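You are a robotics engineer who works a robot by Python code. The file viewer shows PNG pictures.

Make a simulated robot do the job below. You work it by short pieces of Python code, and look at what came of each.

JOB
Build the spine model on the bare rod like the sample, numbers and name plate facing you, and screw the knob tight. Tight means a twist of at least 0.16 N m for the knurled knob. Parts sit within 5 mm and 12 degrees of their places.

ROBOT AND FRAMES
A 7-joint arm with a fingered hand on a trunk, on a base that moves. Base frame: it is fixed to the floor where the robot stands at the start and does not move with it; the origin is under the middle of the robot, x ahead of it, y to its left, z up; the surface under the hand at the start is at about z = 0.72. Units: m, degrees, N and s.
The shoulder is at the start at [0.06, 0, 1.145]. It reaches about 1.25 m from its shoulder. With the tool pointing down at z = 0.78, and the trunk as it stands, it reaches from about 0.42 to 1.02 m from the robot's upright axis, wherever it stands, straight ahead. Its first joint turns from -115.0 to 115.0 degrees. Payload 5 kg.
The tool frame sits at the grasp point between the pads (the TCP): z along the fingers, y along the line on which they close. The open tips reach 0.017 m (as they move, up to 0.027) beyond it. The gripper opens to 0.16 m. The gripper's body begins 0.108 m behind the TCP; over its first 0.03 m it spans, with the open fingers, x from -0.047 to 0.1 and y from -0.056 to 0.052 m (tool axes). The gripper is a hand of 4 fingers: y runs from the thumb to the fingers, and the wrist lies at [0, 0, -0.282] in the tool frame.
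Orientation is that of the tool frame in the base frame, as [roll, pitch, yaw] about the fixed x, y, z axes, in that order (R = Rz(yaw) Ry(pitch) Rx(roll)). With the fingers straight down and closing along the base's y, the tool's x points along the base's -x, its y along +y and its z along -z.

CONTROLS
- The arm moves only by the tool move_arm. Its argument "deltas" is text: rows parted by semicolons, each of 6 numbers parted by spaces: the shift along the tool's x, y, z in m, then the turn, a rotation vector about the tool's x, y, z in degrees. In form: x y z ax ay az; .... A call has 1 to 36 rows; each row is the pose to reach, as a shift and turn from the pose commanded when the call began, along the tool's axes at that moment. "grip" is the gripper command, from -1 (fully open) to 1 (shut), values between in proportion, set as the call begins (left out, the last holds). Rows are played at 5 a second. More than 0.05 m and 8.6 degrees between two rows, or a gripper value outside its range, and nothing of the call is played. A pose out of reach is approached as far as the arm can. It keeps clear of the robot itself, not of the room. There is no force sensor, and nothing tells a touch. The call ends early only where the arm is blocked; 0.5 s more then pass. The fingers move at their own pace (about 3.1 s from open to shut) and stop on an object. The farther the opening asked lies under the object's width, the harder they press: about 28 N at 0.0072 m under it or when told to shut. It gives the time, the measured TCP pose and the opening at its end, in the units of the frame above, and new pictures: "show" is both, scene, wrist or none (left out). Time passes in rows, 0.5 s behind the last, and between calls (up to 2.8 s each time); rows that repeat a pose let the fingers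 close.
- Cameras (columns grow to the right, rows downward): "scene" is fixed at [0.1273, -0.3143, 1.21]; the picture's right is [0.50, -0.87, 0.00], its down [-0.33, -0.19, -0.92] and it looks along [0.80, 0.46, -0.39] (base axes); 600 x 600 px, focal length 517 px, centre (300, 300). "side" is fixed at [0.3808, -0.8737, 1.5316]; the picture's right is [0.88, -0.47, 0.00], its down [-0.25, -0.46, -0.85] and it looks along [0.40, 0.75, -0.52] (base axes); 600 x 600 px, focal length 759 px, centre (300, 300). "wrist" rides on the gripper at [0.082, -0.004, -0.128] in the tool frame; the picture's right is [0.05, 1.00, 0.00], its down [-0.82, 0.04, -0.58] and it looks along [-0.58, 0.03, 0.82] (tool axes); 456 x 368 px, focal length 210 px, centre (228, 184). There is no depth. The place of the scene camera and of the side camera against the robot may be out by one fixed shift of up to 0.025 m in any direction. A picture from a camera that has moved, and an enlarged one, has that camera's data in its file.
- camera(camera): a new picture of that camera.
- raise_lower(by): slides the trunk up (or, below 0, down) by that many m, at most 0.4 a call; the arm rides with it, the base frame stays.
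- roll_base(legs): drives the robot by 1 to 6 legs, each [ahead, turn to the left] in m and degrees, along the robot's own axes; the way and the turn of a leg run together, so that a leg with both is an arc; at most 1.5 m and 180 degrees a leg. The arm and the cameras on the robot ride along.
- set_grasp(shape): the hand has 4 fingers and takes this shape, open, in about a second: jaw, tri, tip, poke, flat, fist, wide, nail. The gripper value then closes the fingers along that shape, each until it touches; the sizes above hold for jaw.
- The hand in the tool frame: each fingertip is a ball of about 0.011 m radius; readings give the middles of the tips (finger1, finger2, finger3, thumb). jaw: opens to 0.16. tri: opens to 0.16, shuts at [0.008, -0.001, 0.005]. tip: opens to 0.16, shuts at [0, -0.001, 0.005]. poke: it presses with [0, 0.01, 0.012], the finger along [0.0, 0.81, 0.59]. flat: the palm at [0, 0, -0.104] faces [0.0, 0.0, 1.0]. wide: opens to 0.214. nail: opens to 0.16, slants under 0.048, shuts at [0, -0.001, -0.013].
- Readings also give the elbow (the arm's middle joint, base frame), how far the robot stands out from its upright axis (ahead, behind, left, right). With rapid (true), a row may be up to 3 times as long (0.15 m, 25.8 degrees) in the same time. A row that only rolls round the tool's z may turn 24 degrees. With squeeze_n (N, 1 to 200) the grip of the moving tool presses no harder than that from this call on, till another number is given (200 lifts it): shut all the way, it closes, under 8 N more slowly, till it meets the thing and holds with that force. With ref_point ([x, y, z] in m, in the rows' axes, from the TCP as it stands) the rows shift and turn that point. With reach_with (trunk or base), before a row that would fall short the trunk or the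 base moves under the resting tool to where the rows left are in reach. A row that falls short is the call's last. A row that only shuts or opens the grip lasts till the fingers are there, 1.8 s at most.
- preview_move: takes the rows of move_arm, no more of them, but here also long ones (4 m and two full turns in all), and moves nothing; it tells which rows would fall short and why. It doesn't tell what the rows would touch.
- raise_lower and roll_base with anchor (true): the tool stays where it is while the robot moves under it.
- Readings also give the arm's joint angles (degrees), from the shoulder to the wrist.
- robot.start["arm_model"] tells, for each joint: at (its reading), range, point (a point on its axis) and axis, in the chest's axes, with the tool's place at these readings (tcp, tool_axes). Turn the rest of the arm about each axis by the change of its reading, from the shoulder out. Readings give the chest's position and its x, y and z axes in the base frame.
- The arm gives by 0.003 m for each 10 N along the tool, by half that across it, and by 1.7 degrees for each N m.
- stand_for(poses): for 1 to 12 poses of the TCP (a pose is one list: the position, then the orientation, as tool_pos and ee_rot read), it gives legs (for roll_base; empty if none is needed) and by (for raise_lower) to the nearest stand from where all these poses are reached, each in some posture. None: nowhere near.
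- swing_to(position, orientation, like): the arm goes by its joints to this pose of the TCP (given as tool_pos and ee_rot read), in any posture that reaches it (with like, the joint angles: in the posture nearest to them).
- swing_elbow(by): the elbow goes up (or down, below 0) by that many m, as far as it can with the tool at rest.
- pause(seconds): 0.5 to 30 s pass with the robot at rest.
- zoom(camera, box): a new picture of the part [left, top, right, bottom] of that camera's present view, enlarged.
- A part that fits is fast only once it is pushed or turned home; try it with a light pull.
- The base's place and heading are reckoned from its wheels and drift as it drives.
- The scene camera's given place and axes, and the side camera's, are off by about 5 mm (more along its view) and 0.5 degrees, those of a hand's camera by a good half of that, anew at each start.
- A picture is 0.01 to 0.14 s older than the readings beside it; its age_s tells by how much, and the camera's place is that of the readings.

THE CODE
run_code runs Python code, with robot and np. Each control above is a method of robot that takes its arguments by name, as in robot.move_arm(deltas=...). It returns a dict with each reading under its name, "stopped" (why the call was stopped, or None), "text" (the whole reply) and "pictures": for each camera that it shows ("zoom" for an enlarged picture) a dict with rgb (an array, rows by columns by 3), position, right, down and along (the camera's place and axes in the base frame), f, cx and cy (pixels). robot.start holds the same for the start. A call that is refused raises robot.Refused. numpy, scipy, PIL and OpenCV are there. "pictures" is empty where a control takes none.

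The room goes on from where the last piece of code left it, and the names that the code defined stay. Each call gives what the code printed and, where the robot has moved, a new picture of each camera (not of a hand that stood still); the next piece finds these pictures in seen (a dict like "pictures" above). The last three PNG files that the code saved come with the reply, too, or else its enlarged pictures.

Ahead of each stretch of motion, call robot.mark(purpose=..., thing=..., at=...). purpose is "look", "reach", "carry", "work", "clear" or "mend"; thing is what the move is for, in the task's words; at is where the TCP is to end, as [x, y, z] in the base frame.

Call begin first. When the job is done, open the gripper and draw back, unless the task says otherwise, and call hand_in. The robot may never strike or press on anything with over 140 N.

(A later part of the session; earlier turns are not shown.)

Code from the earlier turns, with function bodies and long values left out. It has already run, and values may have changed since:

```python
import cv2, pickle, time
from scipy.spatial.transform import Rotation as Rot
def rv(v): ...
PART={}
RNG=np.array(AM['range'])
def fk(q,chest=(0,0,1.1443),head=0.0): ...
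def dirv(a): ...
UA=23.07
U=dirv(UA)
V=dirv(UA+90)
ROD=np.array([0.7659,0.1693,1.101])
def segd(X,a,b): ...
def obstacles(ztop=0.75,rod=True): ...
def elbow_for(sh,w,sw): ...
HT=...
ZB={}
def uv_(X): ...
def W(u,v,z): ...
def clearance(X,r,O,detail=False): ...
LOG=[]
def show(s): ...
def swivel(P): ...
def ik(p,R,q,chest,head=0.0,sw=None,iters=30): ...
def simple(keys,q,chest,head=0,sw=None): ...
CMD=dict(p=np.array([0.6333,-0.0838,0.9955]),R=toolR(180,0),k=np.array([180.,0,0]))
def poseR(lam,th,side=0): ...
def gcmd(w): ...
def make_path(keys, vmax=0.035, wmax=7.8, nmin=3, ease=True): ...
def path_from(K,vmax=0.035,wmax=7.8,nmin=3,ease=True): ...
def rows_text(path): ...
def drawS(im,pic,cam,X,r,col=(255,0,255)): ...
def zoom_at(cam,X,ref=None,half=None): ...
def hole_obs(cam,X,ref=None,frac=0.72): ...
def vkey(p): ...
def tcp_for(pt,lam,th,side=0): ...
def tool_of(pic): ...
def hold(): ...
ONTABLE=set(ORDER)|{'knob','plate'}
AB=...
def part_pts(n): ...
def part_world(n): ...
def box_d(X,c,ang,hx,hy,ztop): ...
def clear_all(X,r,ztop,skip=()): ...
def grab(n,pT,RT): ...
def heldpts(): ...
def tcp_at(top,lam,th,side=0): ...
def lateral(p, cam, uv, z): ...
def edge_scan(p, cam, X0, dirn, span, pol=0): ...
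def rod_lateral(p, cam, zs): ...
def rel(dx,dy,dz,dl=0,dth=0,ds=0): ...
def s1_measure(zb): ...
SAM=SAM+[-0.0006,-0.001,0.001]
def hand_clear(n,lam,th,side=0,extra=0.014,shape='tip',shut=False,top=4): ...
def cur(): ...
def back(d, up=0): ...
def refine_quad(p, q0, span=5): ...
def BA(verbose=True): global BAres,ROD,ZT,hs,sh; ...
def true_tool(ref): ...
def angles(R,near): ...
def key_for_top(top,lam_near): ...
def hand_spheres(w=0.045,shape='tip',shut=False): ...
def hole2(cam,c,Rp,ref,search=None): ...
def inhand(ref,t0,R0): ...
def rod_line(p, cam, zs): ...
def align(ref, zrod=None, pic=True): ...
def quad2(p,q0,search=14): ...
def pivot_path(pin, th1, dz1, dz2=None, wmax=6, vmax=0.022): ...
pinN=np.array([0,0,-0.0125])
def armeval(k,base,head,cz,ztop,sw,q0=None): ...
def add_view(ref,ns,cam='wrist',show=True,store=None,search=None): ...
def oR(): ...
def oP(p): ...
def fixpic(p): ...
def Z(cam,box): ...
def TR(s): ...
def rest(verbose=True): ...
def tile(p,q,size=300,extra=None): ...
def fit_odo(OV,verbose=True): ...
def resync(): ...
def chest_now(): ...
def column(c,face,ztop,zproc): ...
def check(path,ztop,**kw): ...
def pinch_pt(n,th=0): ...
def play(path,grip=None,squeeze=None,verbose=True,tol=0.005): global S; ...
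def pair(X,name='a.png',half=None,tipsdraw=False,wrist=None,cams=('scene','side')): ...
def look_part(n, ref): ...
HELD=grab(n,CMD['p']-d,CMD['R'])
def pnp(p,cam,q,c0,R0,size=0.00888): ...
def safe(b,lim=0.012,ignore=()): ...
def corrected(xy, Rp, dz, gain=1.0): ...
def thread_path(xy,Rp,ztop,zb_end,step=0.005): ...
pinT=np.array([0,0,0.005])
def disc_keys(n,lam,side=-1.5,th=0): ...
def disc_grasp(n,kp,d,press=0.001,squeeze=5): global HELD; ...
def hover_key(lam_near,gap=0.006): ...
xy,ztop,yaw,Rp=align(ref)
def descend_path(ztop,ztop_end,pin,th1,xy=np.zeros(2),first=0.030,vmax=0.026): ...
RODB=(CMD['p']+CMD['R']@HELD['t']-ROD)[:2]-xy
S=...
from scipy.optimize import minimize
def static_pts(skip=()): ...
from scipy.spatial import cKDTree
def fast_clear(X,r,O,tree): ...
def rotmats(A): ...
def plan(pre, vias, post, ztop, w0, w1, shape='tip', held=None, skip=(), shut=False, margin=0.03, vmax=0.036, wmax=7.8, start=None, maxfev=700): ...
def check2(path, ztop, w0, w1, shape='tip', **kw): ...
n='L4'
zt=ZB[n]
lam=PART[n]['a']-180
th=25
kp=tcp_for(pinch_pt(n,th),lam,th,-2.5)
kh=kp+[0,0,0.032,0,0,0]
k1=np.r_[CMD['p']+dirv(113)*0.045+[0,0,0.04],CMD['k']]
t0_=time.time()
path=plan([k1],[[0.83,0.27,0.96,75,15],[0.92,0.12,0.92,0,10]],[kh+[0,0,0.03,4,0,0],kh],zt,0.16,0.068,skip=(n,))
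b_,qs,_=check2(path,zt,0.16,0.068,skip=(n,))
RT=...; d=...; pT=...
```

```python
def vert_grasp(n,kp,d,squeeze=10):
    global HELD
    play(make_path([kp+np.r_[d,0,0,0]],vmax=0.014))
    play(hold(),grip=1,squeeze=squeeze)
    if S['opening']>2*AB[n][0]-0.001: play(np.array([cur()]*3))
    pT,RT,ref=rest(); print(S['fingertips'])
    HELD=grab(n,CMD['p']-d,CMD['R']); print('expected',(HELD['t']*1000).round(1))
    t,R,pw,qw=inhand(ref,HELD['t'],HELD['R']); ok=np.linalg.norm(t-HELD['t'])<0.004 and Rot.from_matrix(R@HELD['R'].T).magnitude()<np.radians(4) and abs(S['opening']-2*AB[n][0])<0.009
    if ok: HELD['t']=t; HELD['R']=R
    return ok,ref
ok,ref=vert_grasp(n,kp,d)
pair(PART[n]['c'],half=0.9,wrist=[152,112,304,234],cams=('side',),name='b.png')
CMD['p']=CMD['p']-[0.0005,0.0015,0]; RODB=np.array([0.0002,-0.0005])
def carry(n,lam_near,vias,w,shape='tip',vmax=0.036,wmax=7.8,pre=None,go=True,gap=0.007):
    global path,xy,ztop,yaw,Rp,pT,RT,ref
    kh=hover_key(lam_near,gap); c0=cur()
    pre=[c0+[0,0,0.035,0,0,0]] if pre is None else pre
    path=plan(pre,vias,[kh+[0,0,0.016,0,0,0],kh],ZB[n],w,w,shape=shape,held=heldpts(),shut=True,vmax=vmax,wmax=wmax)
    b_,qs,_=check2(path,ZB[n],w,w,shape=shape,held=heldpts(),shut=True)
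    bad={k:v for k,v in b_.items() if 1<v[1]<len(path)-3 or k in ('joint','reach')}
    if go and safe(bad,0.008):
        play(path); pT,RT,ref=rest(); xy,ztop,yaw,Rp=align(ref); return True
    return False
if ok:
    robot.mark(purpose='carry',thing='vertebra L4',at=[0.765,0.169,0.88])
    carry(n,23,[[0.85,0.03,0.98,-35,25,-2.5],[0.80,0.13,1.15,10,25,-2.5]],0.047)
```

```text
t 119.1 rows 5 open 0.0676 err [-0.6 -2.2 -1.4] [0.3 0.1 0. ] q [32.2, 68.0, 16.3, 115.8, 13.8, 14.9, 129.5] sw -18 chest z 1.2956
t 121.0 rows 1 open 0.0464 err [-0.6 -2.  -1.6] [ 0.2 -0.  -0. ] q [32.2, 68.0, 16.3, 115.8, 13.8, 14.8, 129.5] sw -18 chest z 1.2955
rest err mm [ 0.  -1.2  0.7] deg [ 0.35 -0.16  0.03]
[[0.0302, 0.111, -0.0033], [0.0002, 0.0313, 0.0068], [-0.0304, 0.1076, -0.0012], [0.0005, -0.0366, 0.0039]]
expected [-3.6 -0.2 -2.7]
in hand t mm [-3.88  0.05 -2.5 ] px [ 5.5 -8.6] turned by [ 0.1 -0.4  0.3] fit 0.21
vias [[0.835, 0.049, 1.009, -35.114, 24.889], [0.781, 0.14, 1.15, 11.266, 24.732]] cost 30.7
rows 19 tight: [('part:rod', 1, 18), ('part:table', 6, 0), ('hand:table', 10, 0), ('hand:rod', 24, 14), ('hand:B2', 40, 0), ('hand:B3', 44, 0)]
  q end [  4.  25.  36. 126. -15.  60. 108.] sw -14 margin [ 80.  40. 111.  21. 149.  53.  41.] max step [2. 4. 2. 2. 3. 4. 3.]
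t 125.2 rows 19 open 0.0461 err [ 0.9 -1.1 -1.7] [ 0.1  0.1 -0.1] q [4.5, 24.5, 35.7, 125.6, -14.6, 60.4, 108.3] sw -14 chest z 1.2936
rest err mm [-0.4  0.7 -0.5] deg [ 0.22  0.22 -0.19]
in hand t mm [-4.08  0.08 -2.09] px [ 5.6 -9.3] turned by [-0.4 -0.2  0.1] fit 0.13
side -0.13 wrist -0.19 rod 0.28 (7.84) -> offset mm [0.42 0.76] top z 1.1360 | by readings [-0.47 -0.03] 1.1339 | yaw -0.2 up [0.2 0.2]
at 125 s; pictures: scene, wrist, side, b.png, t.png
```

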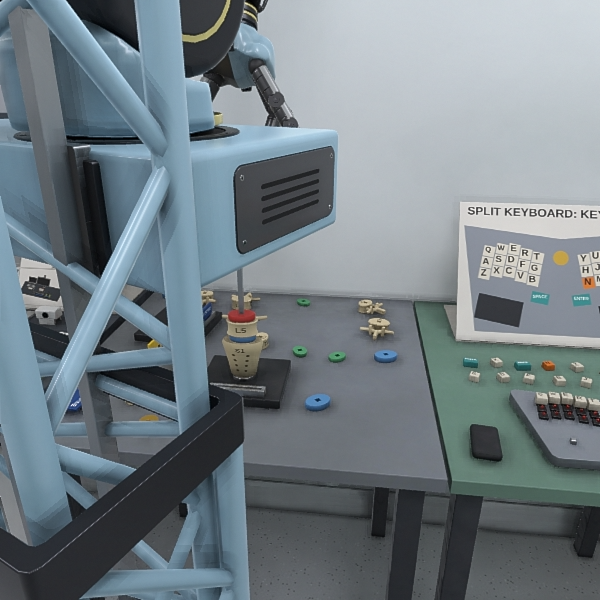

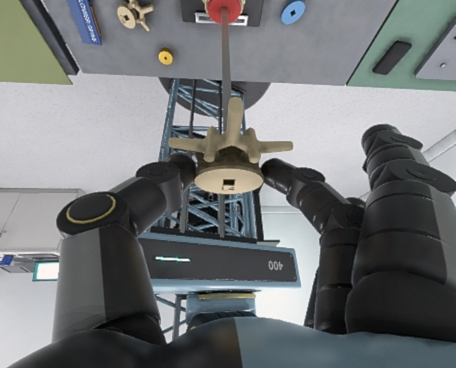

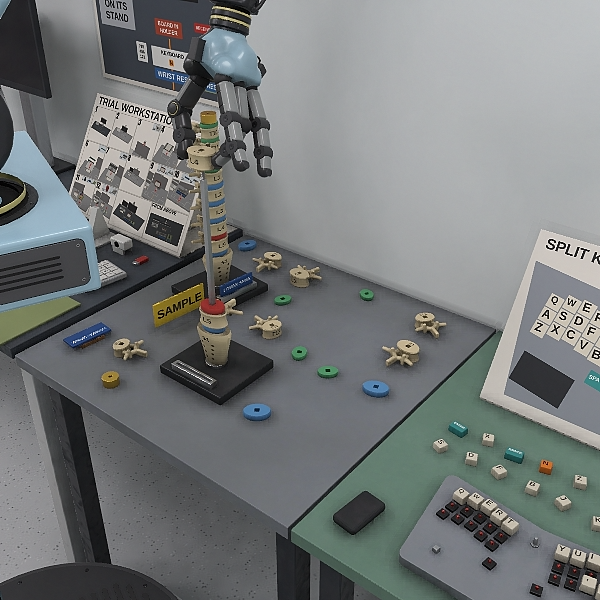

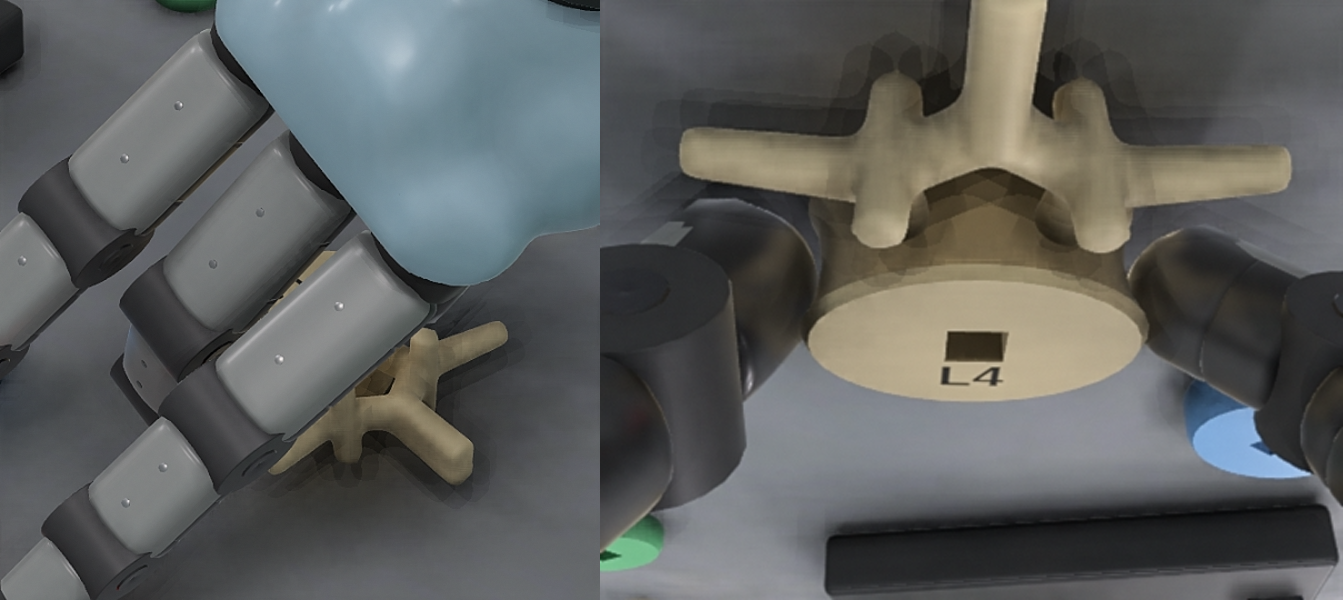

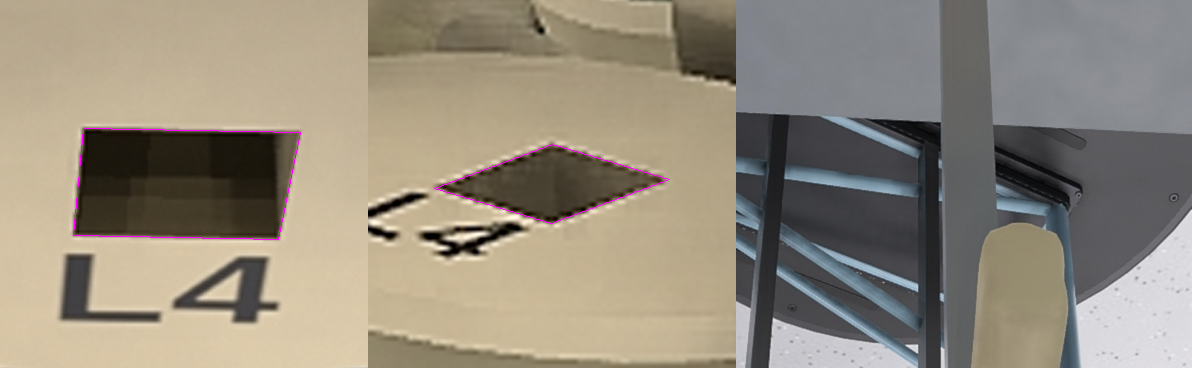

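```python
def with_cmd(k,fn):
    save=dict(CMD); CMD.update(p=k[:3].copy(),k=k[3:].copy(),R=poseR(*k[3:]))
    try: return fn()
    finally: CMD.update(save)
def put_on(n,pin,th1,w,shape='tip',extra=0.0015,direct=1.3,zend=None):
    global xy,ztop,yaw,Rp,pT,RT,ref,path
    zend=ZB[n]+HT[n]+extra if zend is None else zend
    p1=thread_path(xy,Rp,ztop,1.096)
    if np.linalg.norm(xy)>direct/1000:
        play(p1); pT,RT,ref=rest(); xy,ztop,yaw,Rp=align(ref)
        if np.linalg.norm(xy)>0.0018: print('still off'); return False
        path=descend_path(ztop,zend,pin,th1,xy)
    else:
        path=np.vstack([p1,with_cmd(p1[-1],lambda: descend_path(1.096+HT[n],zend,pin,th1)[1:])])
    b_,qs,_=check(path,min(ZB[n],0.80),w=w,shape=shape,shut=True)
    if not safe(b_,0.005): return False
    play(path); return True
if put_on(n,pinT,33,0.047):
    pair(np.r_[ROD[:2],0.865],half=0.9,wrist=[152,92,304,214]);
```

```text
rows 20 tight: [('hand:rod', 13, 15), ('hand:stack', 65, 19), ('hand:sample', 92, 19), ('arm:rod', 96, 19), ('hand:stand', 123, 19), ('arm:sample', 137, 19), ('hand:table', 141, 19)]
  q end [ -6.  55.  23. 118. -28.  48. 117.] sw -20 limit margin [106.  42. 111.  20. 136.  55.  55.] min|j6| 48.0 max step [1. 4. 1. 2. 1. 2. 1.]
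t 129.5 rows 20 open 0.0416 err [ 0.7  0.9 -1.4] [-0.   0.1 -0. ] q [-6.3, 55.3, 22.9, 117.6, -27.2, 47.9, 116.7] sw -20 chest z 1.2939
at 130 s; pictures: scene, wrist, side, a.png
```

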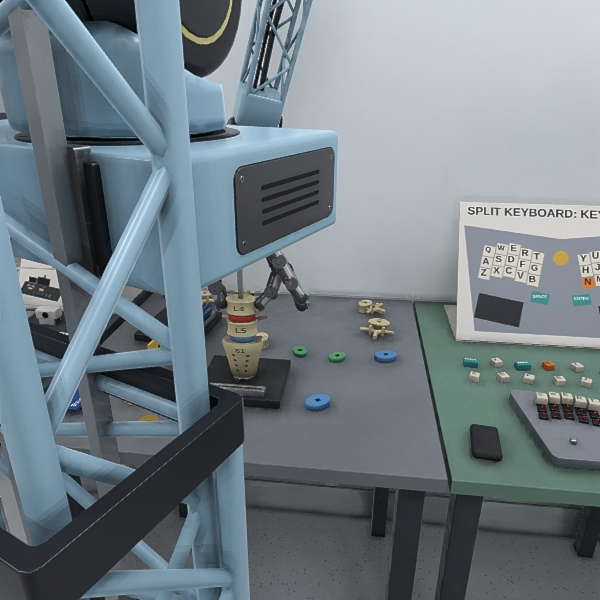

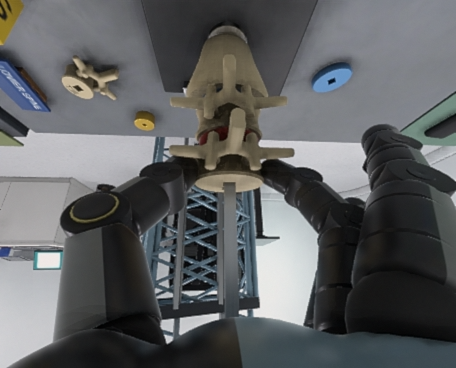

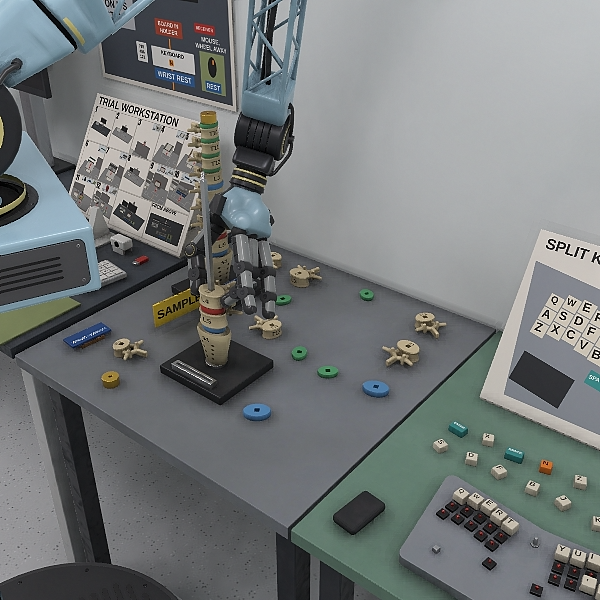

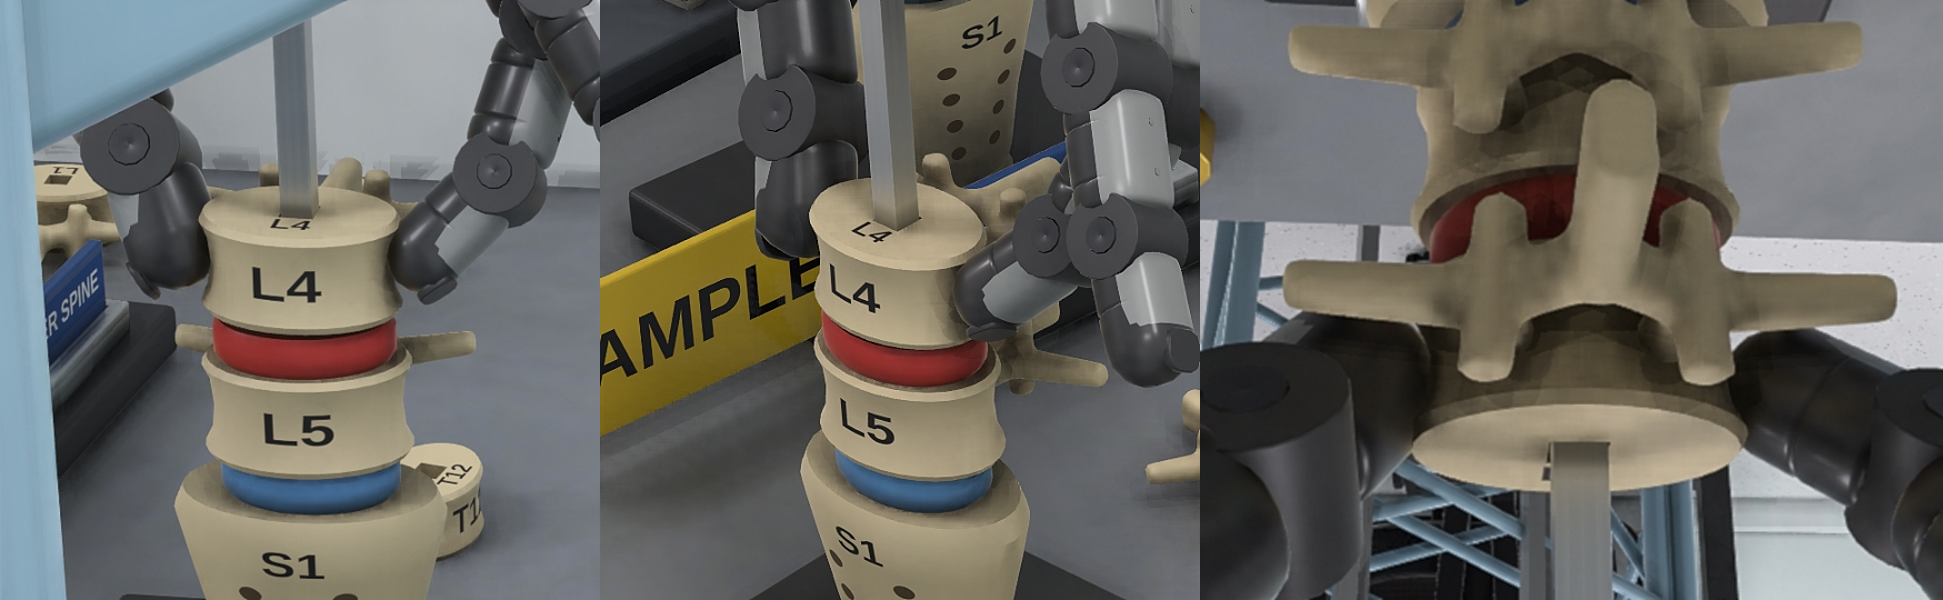

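```python
robot.mark(purpose='clear',thing='vertebra L4',at=list(CMD['p']+dirv(23)*0.055+[0,0,0.05]))
S=robot.set_grasp(shape='nail'); LOG.append(S)
n='B2'; lam=PART[n]['a']-90; zt=ZB[n]
kp,kh=disc_keys(n,lam,side=-2.5)
k1=np.r_[CMD['p']+dirv(23)*0.045+[0,0,0.04],CMD['k']]
path=plan([k1],[[0.86,0.10,0.92,0,18,-2.5],[0.80,0.02,0.83,-25,3,-2.5]],[kh+[0,0,0.025,0,0,0],kh],zt,0.16,0.044,shape='nail',skip=(n,))
b_,qs,_=check2(path,zt,0.16,0.044,shape='nail',skip=(n,))
check(np.array([kp]),zt,w=0.044,skip=(n,),shape='nail',q=qs[-1],start=kh);
```

```text
vias [[0.867, 0.135, 0.92, -0.283, 18.178], [0.802, 0.02, 0.829, -25.239, 2.273]] cost 26.0
rows 16 tight: [('hand:stand', 16, 15), ('hand:rod', 18, 0), ('hand:table', 21, 15), ('hand:stack', 37, 8), ('arm:rod', 61, 15), ('hand:sample', 90, 0)]
  q end [-13.  64.  -7. 134. -16. -17. 144.] sw 8 margin [ 99.  63. 122.  10. 137.  60.  28.] max step [4. 5. 6. 4. 3. 8. 4.]
rows 1 tight: [('hand:table', -3, 0), ('hand:stand', 7, 0), ('hand:stack', 46, 0), ('arm:rod', 60, 0), ('hand:rod', 61, 0), ('hand:G1', 91, 0), ('hand:G2', 95, 0)]
  q end [-13.  67.  -7. 132. -15. -18. 144.] sw 8 limit margin [ 99.  82. 140.  13. 148.  97.  28.] min|j6| 17.0 max step [0. 3. 0. 2. 0. 1. 0.]
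at 130 s; pictures: scene, wrist, side
```

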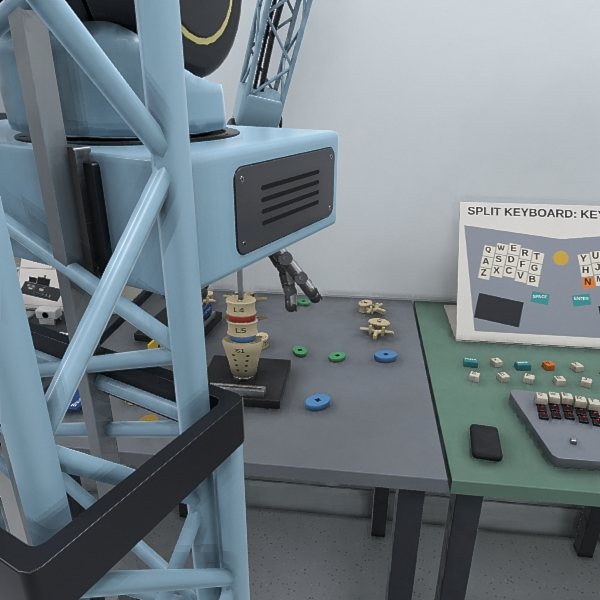

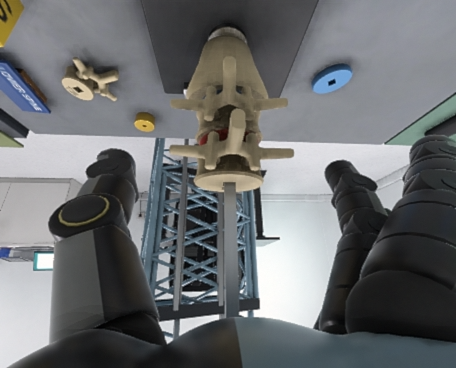

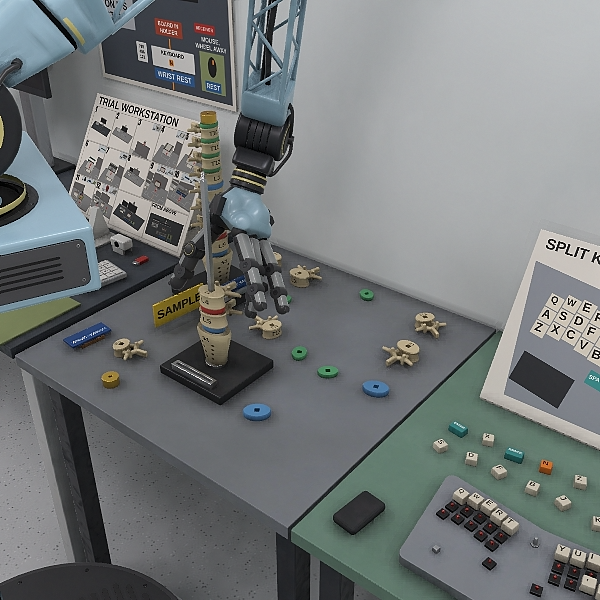

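```python
robot.mark(purpose='reach',thing='blue disc',at=list(kp[:3]))
play(path,grip=gcmd(0.044),squeeze=5)
pT,RT,ref=rest(); d=look_part(n,ref); print(S['fingertips'])
pair(PART[n]['c']+[0,0,0.01],wrist=[114,80,342,264],cams=('side',));
```

```text
t 134.1 rows 16 open 0.0428 err [0.6 0.2 1.2] [ 0.  -0.1 -0.3] q [-12.8, 64.1, -6.9, 133.9, -14.7, -17.0, 142.9] sw 8 chest z 1.2934
rest err mm [-0.2  0.4  0.3] deg [ 0.18 -0.16 -0.09]
look B2 shift mm [-1.  -0.9 -0. ] yaw diff -0.4 pnp z -0.7 fit 0.14
[[0.0305, 0.1227, -0.0126], [-0.0009, 0.0318, -0.0117], [-0.0304, 0.1253, -0.0154], [-0.0002, -0.0354, -0.0143]]
at 134 s; pictures: scene, wrist, side, a.png
```

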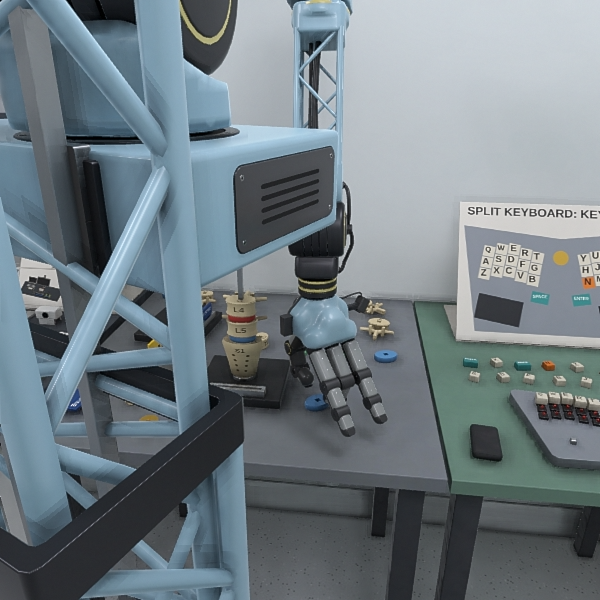

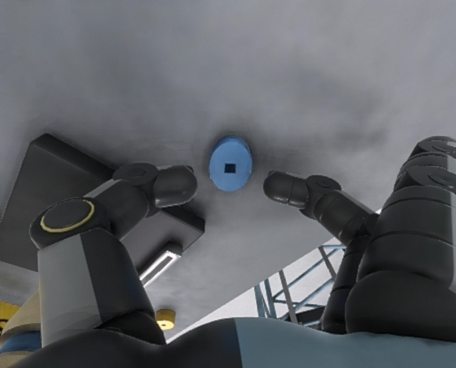

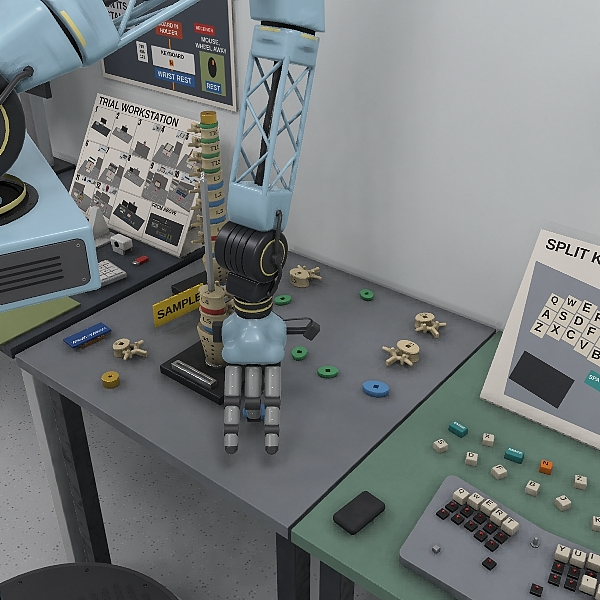

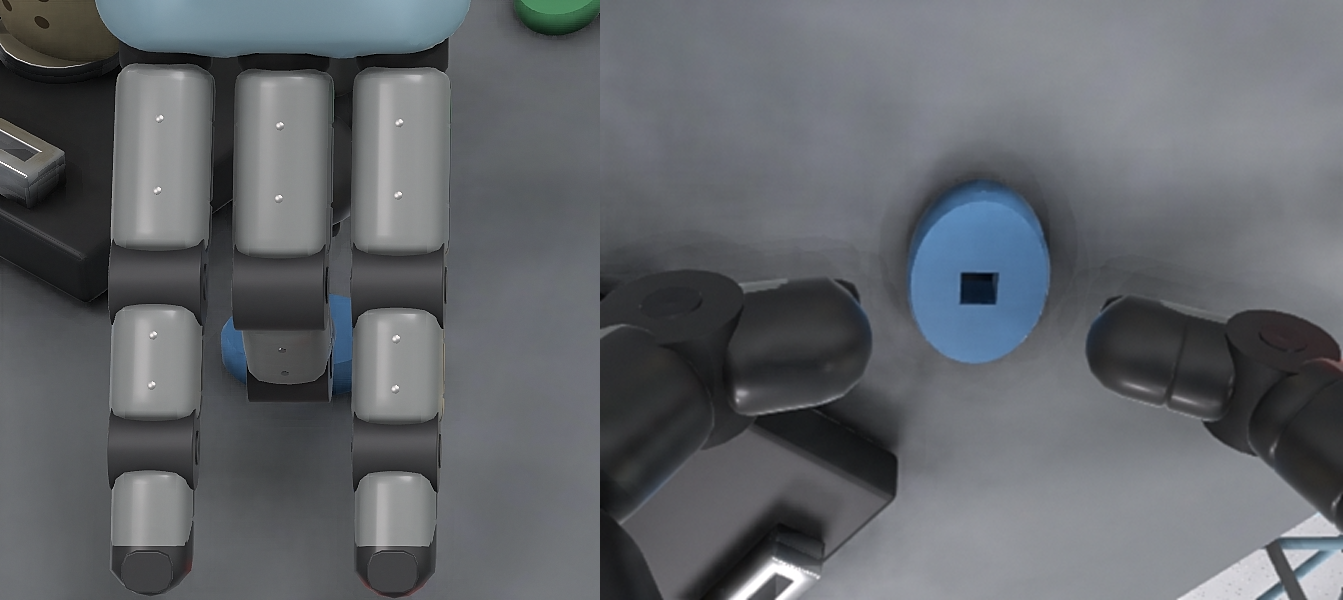

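```python
def disc_grasp(n,kp,d,press=0.0007,squeeze=5):
    global HELD
    kp2=kp+np.r_[d+[0,0,-press]+CMD['R'][:,1]*0.0007,0,0,0]
    play(make_path([np.r_[kp2[:2],kp2[2]+0.015,kp2[3:]],kp2],vmax=0.012))
    play(hold(),grip=1,squeeze=squeeze)
    if S['opening']>2*AB[n][1]-0.003: play(np.array([cur()]*4))
    pT,RT,ref=rest(); print(S['fingertips'])
    HELD=grab(n,CMD['p']-d+[0,0,press],CMD['R']); print('expected',(HELD['t']*1000).round(1))
    t,R,pw,qw=inhand(ref,HELD['t'],HELD['R']); HELD['t']=t; HELD['R']=R
    return ref
ref=disc_grasp(n,kp,d)
pair(PART[n]['c'],half=0.8,wrist=[152,122,304,244],cams=('scene',));
```

```text
t 135.4 rows 5 open 0.0434 err [1.4 1.5 1.2] [ 0.3 -0.4 -0.1] q [-13.0, 67.2, -7.0, 132.2, -15.0, -18.6, 143.4] sw 8 chest z 1.2913
t 136.9 rows 1 open 0.0309 err [ 0.9 -0.4  2.1] [ 0.2 -0.2 -0.1] q [-13.1, 67.2, -7.1, 132.3, -14.9, -18.6, 143.4] sw 8 chest z 1.2912
rest err mm [1.  1.1 1.7] deg [ 0.2  -0.34 -0.16]
[[0.0302, 0.1134, -0.0059], [0.0005, 0.0247, -0.0121], [-0.0301, 0.1151, -0.0074], [-0.0001, -0.0288, -0.0152]]
expected [ -0.    0.1 -13. ]
in hand t mm [  0.11  -0.44 -11.94] px [ 4.1 10.3] turned by [-1.1  0.2  0.2] fit 0.02
at 137 s; pictures: scene, wrist, side, a.png
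```

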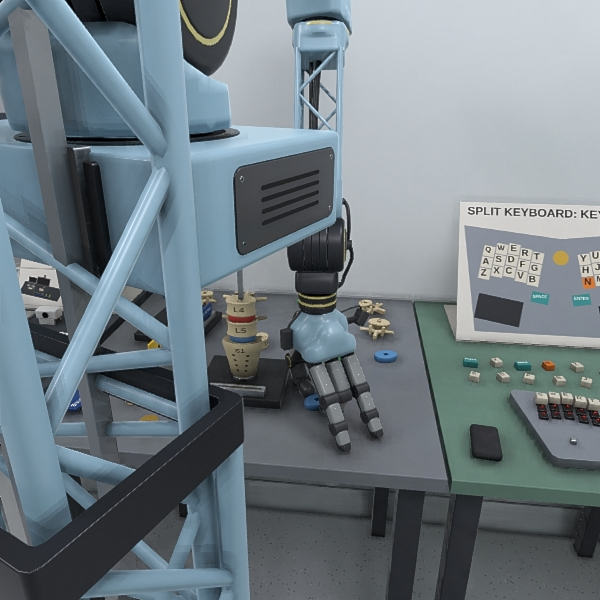

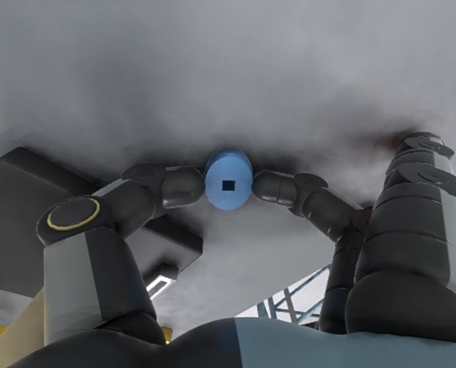

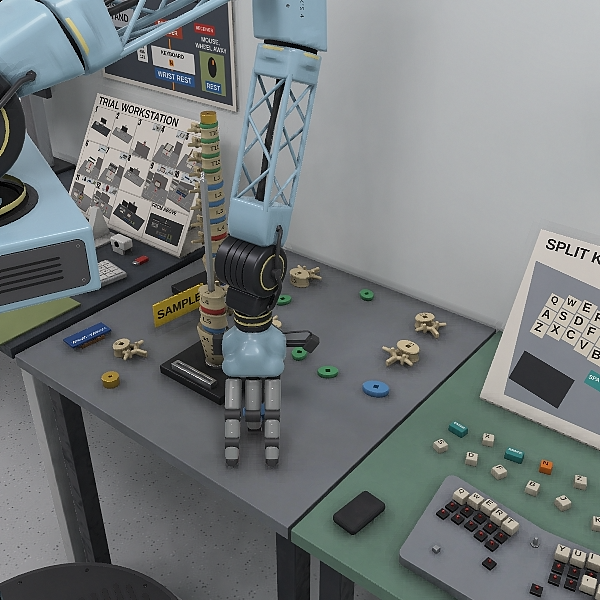

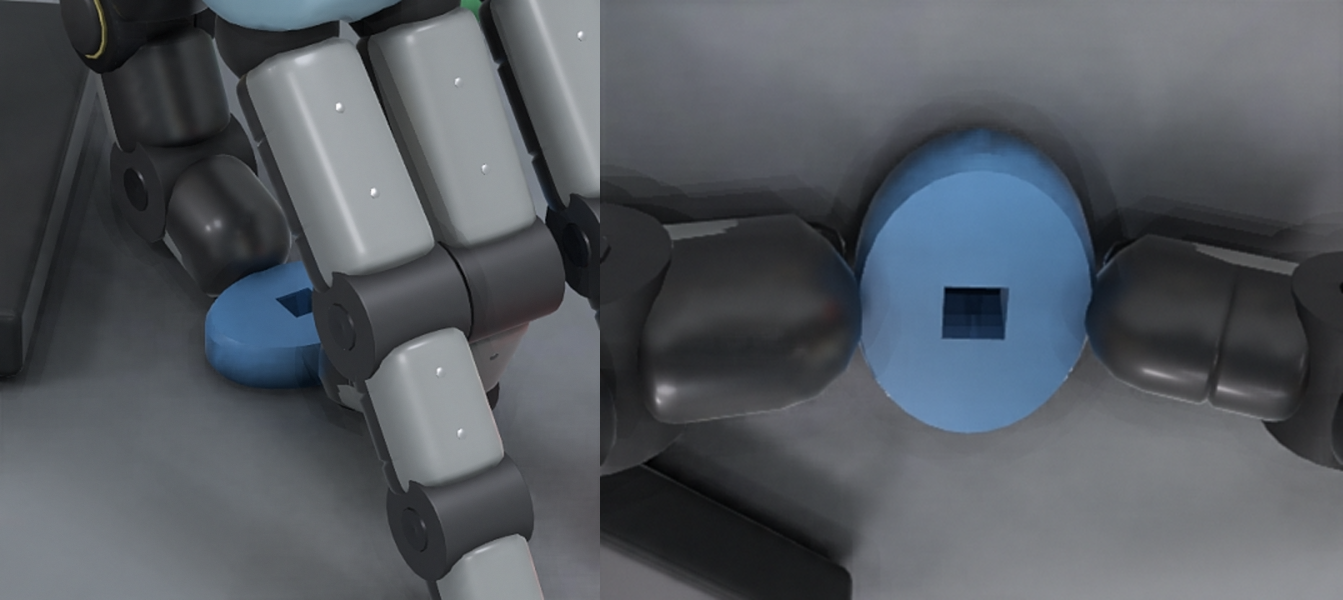

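```python
robot.mark(purpose='carry',thing='blue disc',at=[0.765,0.169,0.892])
c0=cur(); HELD['R']=rv(np.radians([-1.0,0,0]))@HELD['R']; HELD['t']=HELD['t']+[0,0,0.001]
def carry(n,lam_near,vias,w,shape='tip',vmax=0.036,wmax=7.8,pre=None,go=True,gap=0.007,lift=None):
    global path,xy,ztop,yaw,Rp,pT,RT,ref
    kh=hover_key(lam_near,gap); c0=cur(); lift=np.zeros((0,6)) if lift is None else np.array([c0+[0,0,z,0,0,0] for z in lift]); st=lift[-1] if len(lift) else c0
    pre=[c0+[0,0,0.04,0,0,0]] if pre is None else pre
    path=np.vstack([lift,plan(pre,vias,[kh+[0,0,0.016,0,0,0],kh],ZB[n],w,w,shape=shape,held=heldpts(),shut=True,vmax=vmax,wmax=wmax,start=st)])
    b_,qs,_=check2(path,ZB[n],w,w,shape=shape,held=heldpts(),shut=True)
    bad={k:v for k,v in b_.items() if 1+len(lift)<v[1]<len(path)-3 or k in ('joint','reach')}
    if go and safe(bad,0.008):
        play(path); pT,RT,ref=rest()
        if S['opening']<w-0.012: print('LOST IT'); return False
        xy,ztop,yaw,Rp=align(ref); return True
    return False
carry(n,113,[[0.82,0.02,0.98,15,0,-1.5],[0.81,0.09,1.15,75,0,0]],0.03,shape='nail',vmax=0.03,wmax=7,lift=[0.003,0.009])
```

```text
vias [[0.777, 0.051, 0.953, 14.814, 0.041], [0.77, 0.093, 1.113, 76.255, -0.295]] cost 34.5
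rows 28 tight: [('hand:table', -7, 0), ('part:table', -2, 0), ('part:rod', 1, 27), ('hand:stand', 12, 0), ('hand:rod', 16, 27), ('hand:stack', 31, 6)]
  q end [ 31.  20.  63. 142. -33.  33.  36.] sw -18 margin [ 72.  32.  81.   1. 123.  80.  29.] max step [ 7.  4.  8.  2.  4.  4. 10.]
NOT SAFE [('joint', (-1, 0))]
at 137 s; pictures: none, as the robot has not moved
```

```python
for j4 in (135,140,142,144,147):
    P=fk([0,30,0,j4,0,30,0])[2]; print(j4,np.linalg.norm(P[5]-P[1]))
import inspect
def plan(pre,vias,post,ztop,w0,w1,shape='tip',held=None,skip=(),shut=False,margin=0.03,vmax=0.036,wmax=7.8,start=None,maxfev=700,sw=-10):
    pad=lambda k: np.r_[k,np.zeros(6-len(k))]
    s0=cur() if start is None else start; pre=[pad(k) for k in pre]; post=[pad(k) for k in post]; vias=np.array([pad(k) for k in vias])
    O=obstacles(ztop); tree=cKDTree(static_pts(skip)); ch,hd=chest_now(); sh_=ch+0.06*dirv(hd)
    Hs=[hand_spheres(w,shape if w<0.06 else 'tip',shut) for w in (w0,(w0+w1)/2,w1)]; nswitch=abs(w0-w1)/0.0103
    def build(x):
        Vv=vias.copy(); Vv[:,:5]+=x.reshape(-1,5)*[0.03,0.03,0.03,12,8]
        return np.array([s0]+pre+list(Vv)+post)
    def cost(x):
        K=build(x); P=path_from(K,vmax,wmax); P2=np.vstack([P,(P[1:]+P[:-1])/2]); idx=np.r_[np.arange(len(P)),np.arange(len(P)-1)+0.5]; Rs=rotmats(P2[:,3:])
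        Xs=[];rs=[];ms=[]
        dend=np.minimum(np.linalg.norm(P2[:,:3]-K[0,:3],axis=1),np.linalg.norm(P2[:,:3]-K[-1,:3],axis=1)); mm=np.minimum(margin,0.002+0.35*dend)
        for j in range(len(P2)):
            f=idx[j]/max(nswitch,1e-3); H=Hs[0] if f<0.35 else (Hs[1] if f<1.1 else Hs[2])
            if held is not None: H=np.vstack([H,np.c_[held[::2],np.zeros(len(held[::2]))]])
            Xs.append(P2[j,:3]+H[:,:3]@Rs[j].T); rs.append(H[:,3]); ms.append(np.full(len(H),mm[j]))
        Wr=P2[:,:3]-0.282*Rs[:,:,2]
        for w_,m_ in zip(Wr,mm):
            e=elbow_for(sh_,w_,sw)
            if e is not None: Xs.append(w_+(e-w_)*np.array([0.15,0.3,0.45])[:,None]); rs.append(np.full(3,0.06)); ms.append(np.full(3,m_))
        c=fast_clear(np.vstack(Xs),np.concatenate(rs),O,tree); viol=np.clip(np.concatenate(ms)-c,0,None)
        dw=np.linalg.norm(Wr-sh_,axis=1); dd=np.diff(np.vstack([s0,P]),axis=0)
        L=np.sum(np.linalg.norm(dd[:,:3],axis=1))/0.036+0.5*np.sum(np.linalg.norm(dd[:,3:],axis=1))/7.8+0.5*np.sum(np.maximum(np.linalg.norm(dd[:,:3],axis=1)/0.036,np.linalg.norm(dd[:,3:],axis=1)/7.8))
        acc=np.diff(dd,axis=0)/[0.036,0.036,0.036,7.8,7.8,7.8]
        return L+2*np.sum(acc**2)+2e4*np.sum(viol**2)+400*viol.max()+3e4*np.sum(np.clip(DMIN-dw,0,None)**2)+1e4*np.sum(np.clip(dw-0.93,0,None)**2)
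    r=minimize(cost,np.zeros(vias.size//6*5),method='Powell',options=dict(maxfev=maxfev,xtol=0.05,ftol=0.003),bounds=[(-5,5)]*(vias.size//6*5))
    K=build(r.x); print('vias',K[1+len(pre):1+len(pre)+len(vias),:5].round(3).tolist(),'cost %.1f'%r.fun)
    return path_from(K,vmax,wmax)
P=fk([0,30,0,141,0,30,0])[2]; DMIN=np.linalg.norm(P[5]-P[1])
carry(n,113,[[0.82,0.02,0.98,15,0,-1.5],[0.81,0.09,1.15,75,0,0]],0.03,shape='nail',vmax=0.03,wmax=7,lift=[0.003,0.009])
```

```text
135 0.4486772750240721
140 0.4111916001497699
142 0.39598401644090764
144 0.3806624808560579
147 0.3574786130399455
vias [[0.82, 0.051, 0.95, 16.523, -0.113], [0.802, 0.097, 1.095, 75.173, -0.797]] cost 35.4
rows 28 tight: [('hand:table', -7, 0), ('part:table', -2, 0), ('part:rod', 1, 27), ('hand:stand', 12, 0), ('hand:rod', 16, 27), ('hand:stack', 31, 6)]
  q end [ 33.  21.  65. 142. -36.  34.  38.] sw -20 margin [ 75.  37.  79.   5. 123.  79.  29.] max step [5. 4. 6. 2. 4. 3. 8.]
t 143.1 rows 28 open 0.0283 err [ 0.6 -0.2 -0.8] [ 0.2 -0.2 -0.4] q [32.7, 21.4, 64.5, 141.8, -36.8, 33.5, 39.1] sw -20 chest z 1.293
rest err mm [ 0.  -0.5 -2. ] deg [ 0.08 -0.02 -0.3 ]
in hand t mm [  0.06   0.07 -10.47] px [8.4 3.2] turned by [ 1.6 -0.4  0. ] fit 0.03
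side -0.05 wrist 0.20 rod 1.00 (6.45) -> offset mm [-0.34 -1.07] top z 1.1182 | by readings [ 0.69 -0.89] 1.1171 | yaw -0.4 up [1.3 0.9]
at 143 s; pictures: scene, wrist, side, t.png
```

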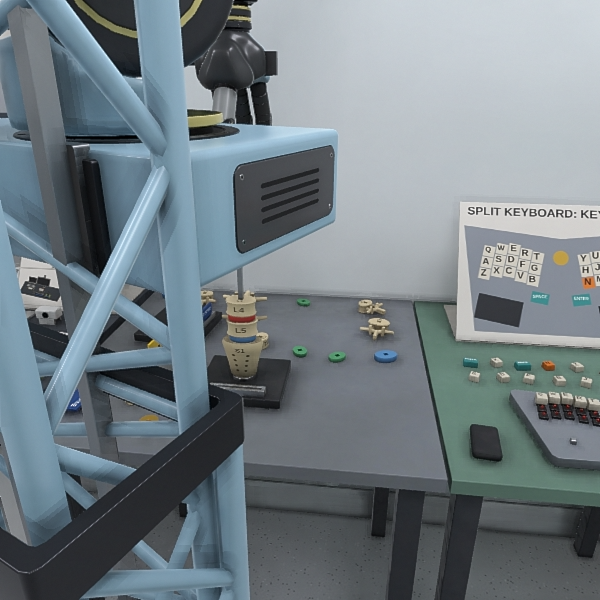

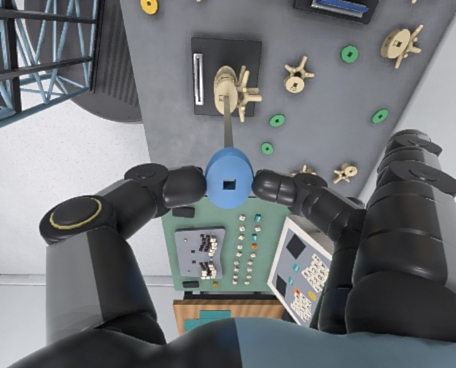

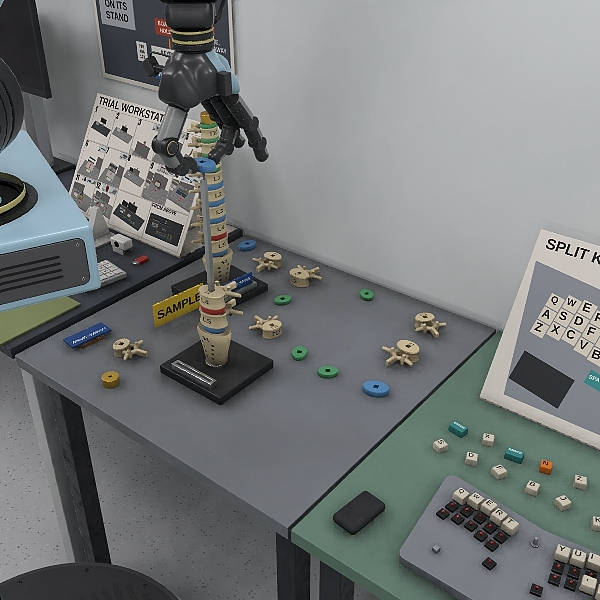

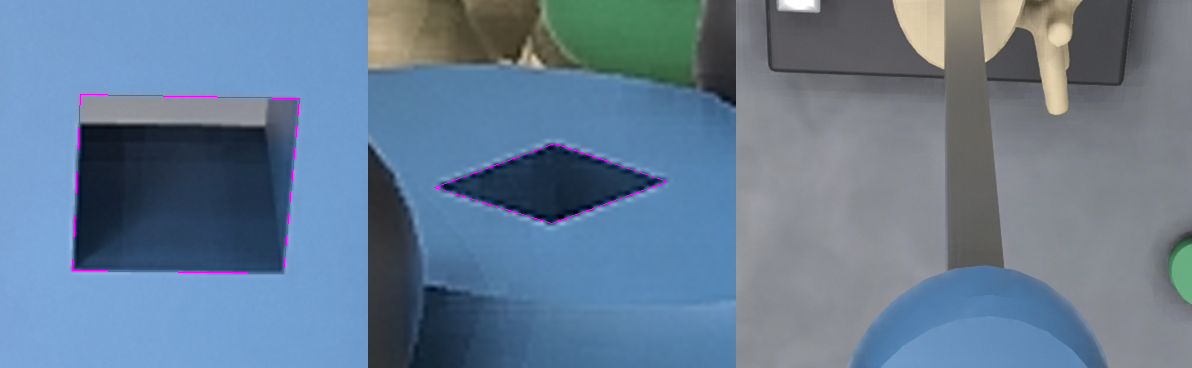

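```python
if put_on(n,pinN,34.5,0.03,shape='nail',extra=0.005):
    pair(np.r_[ROD[:2],0.895],half=0.8,name='a.png',wrist=[152,112,304,234],cams=('side',))
    robot.mark(purpose='clear',thing='blue disc',at=list(CMD['p']+dirv(113)*0.05+[0,0,0.04]))
    play(hold(),grip=gcmd(0.046)); pair(np.r_[ROD[:2],0.895],half=0.8,name='b.png',cams=('side',))
```

```text
rows 23 tight: [('hand:rod', 8, 4), ('hand:stack', 90, 22), ('arm:rod', 95, 22), ('hand:sample', 126, 22), ('hand:T12', 132, 22), ('hand:stand', 137, 22), ('hand:sbase', 148, 22)]
  q end [-22.  53.  26. 135. -86.  54. 104.] sw -22 limit margin [79. 39. 82.  4. 78. 59. 68.] min|j6| 28.0 max step [7. 3. 5. 1. 5. 6. 8.]
t 148.2 rows 23 open 0.0257 err [ 0.9 -0.1  1.3] [ 0.1 -0.1 -0.2] q [-20.8, 53.5, 27.3, 135.3, -86.2, 55.3, 104.4] sw -23 chest z 1.2933
t 149.7 rows 1 open 0.0473 err [0.9 0.3 1.2] [ 0.1 -0.1 -0.2] q [-20.8, 53.5, 27.3, 135.3, -86.2, 55.3, 104.4] sw -23 chest z 1.2933
at 150 s; pictures: scene, wrist, side, a.png, b.png
```

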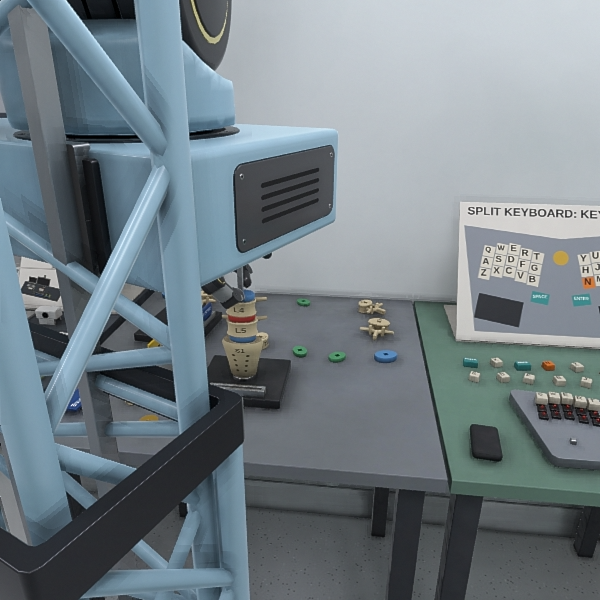

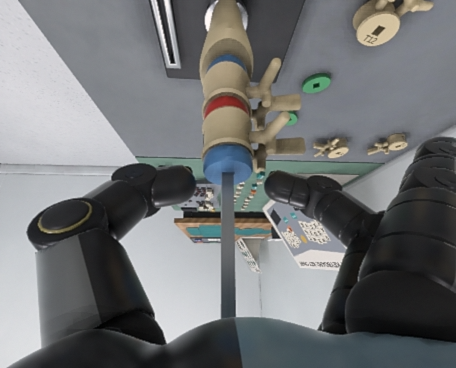

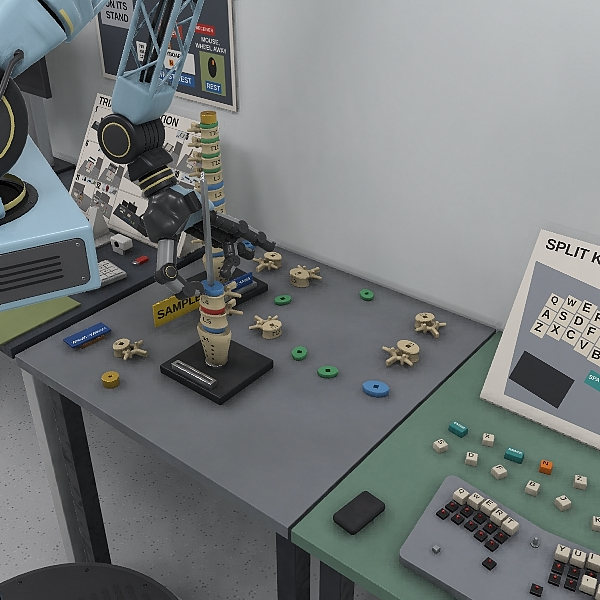

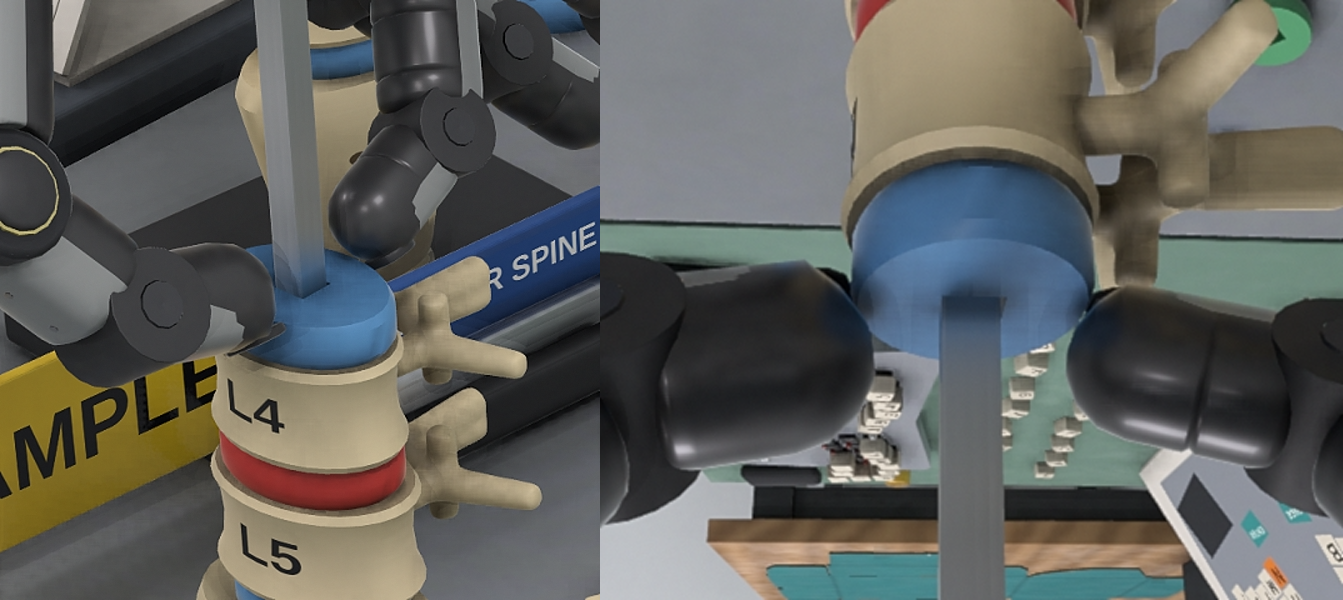

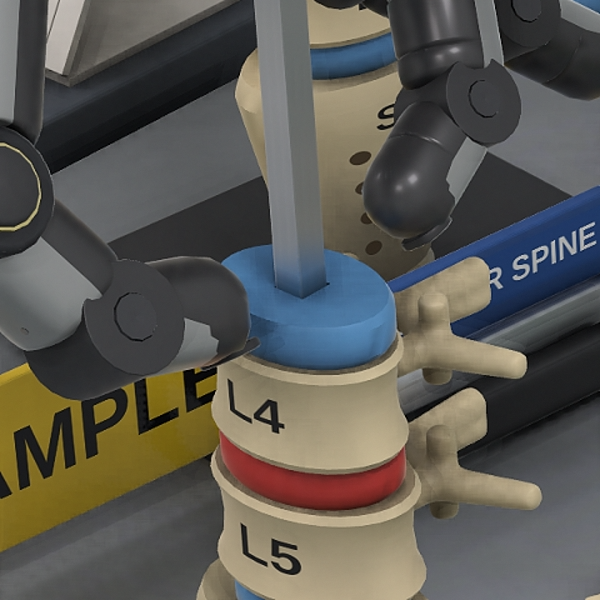

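```python
def withdraw_left(shape):
    global S
    k1=np.r_[CMD['p']+dirv(CMD['k'][0])*0.05+[0,0,0.045],CMD['k']+[0,-4,0]]
    play(make_path([k1],vmax=0.03)); S=robot.set_grasp(shape=shape); LOG.append(S)
withdraw_left('tip')
n='L3'; zt=ZB[n]; lam=PART[n]['a']-180; th=-5
kp=tcp_for(pinch_pt(n),lam,th,-2.0); kh=kp+[0,0,0.034,0,0,0]
path=plan([],[[0.83,0.25,0.99,70,10],[0.97,0.27,0.93,25,-3]],[kh+[-0.004,-0.004,0.04,0,0,0],kh],zt,0.16,0.058,skip=(n,),sw=-20)
b_,qs,_=check2(path,zt,0.16,0.058,skip=(n,))
check(np.array([kp]),zt,w=0.058,skip=(n,),q=qs[-1],start=kh);
```

```text
t 151.2 rows 5 open 0.0473 err [ 1.2 -0.4 -1.2] [ 0.2  0.1 -0. ] q [-20.7, 47.4, 33.2, 135.8, -77.7, 53.8, 99.4] sw -25 chest z 1.2933
vias [[0.793, 0.226, 0.917, 78.967, 16.45], [0.921, 0.278, 0.859, 37.875, 2.512]] cost 31.6
rows 19 tight: [('hand:wall', 4, 17), ('hand:L1', 26, 18), ('hand:sample', 30, 7), ('hand:rod', 30, 4), ('hand:stack', 36, 4), ('hand:table', 36, 18)]
  q end [-17.  69.  21.  88. -52.  29. 148.] sw -21 margin [ 91.  65. 112.  11.  86.  61.  24.] max step [3. 3. 2. 5. 3. 2. 5.]
rows 1 tight: [('hand:table', 2, 0), ('hand:wall', 4, 0), ('hand:L1', 6, 0), ('hand:G4', 30, 0), ('hand:G3', 46, 0), ('hand:sample', 52, 0), ('arm:sample', 55, 0)]
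  q end [-18.  72.  20.  86. -53.  28. 148.] sw -20 limit margin [ 94.  83. 126.  59. 111.  86.  24.] min|j6| 28.0 max step [1. 3. 1. 2. 1. 1. 1.]
at 152 s; pictures: scene, wrist, side
```

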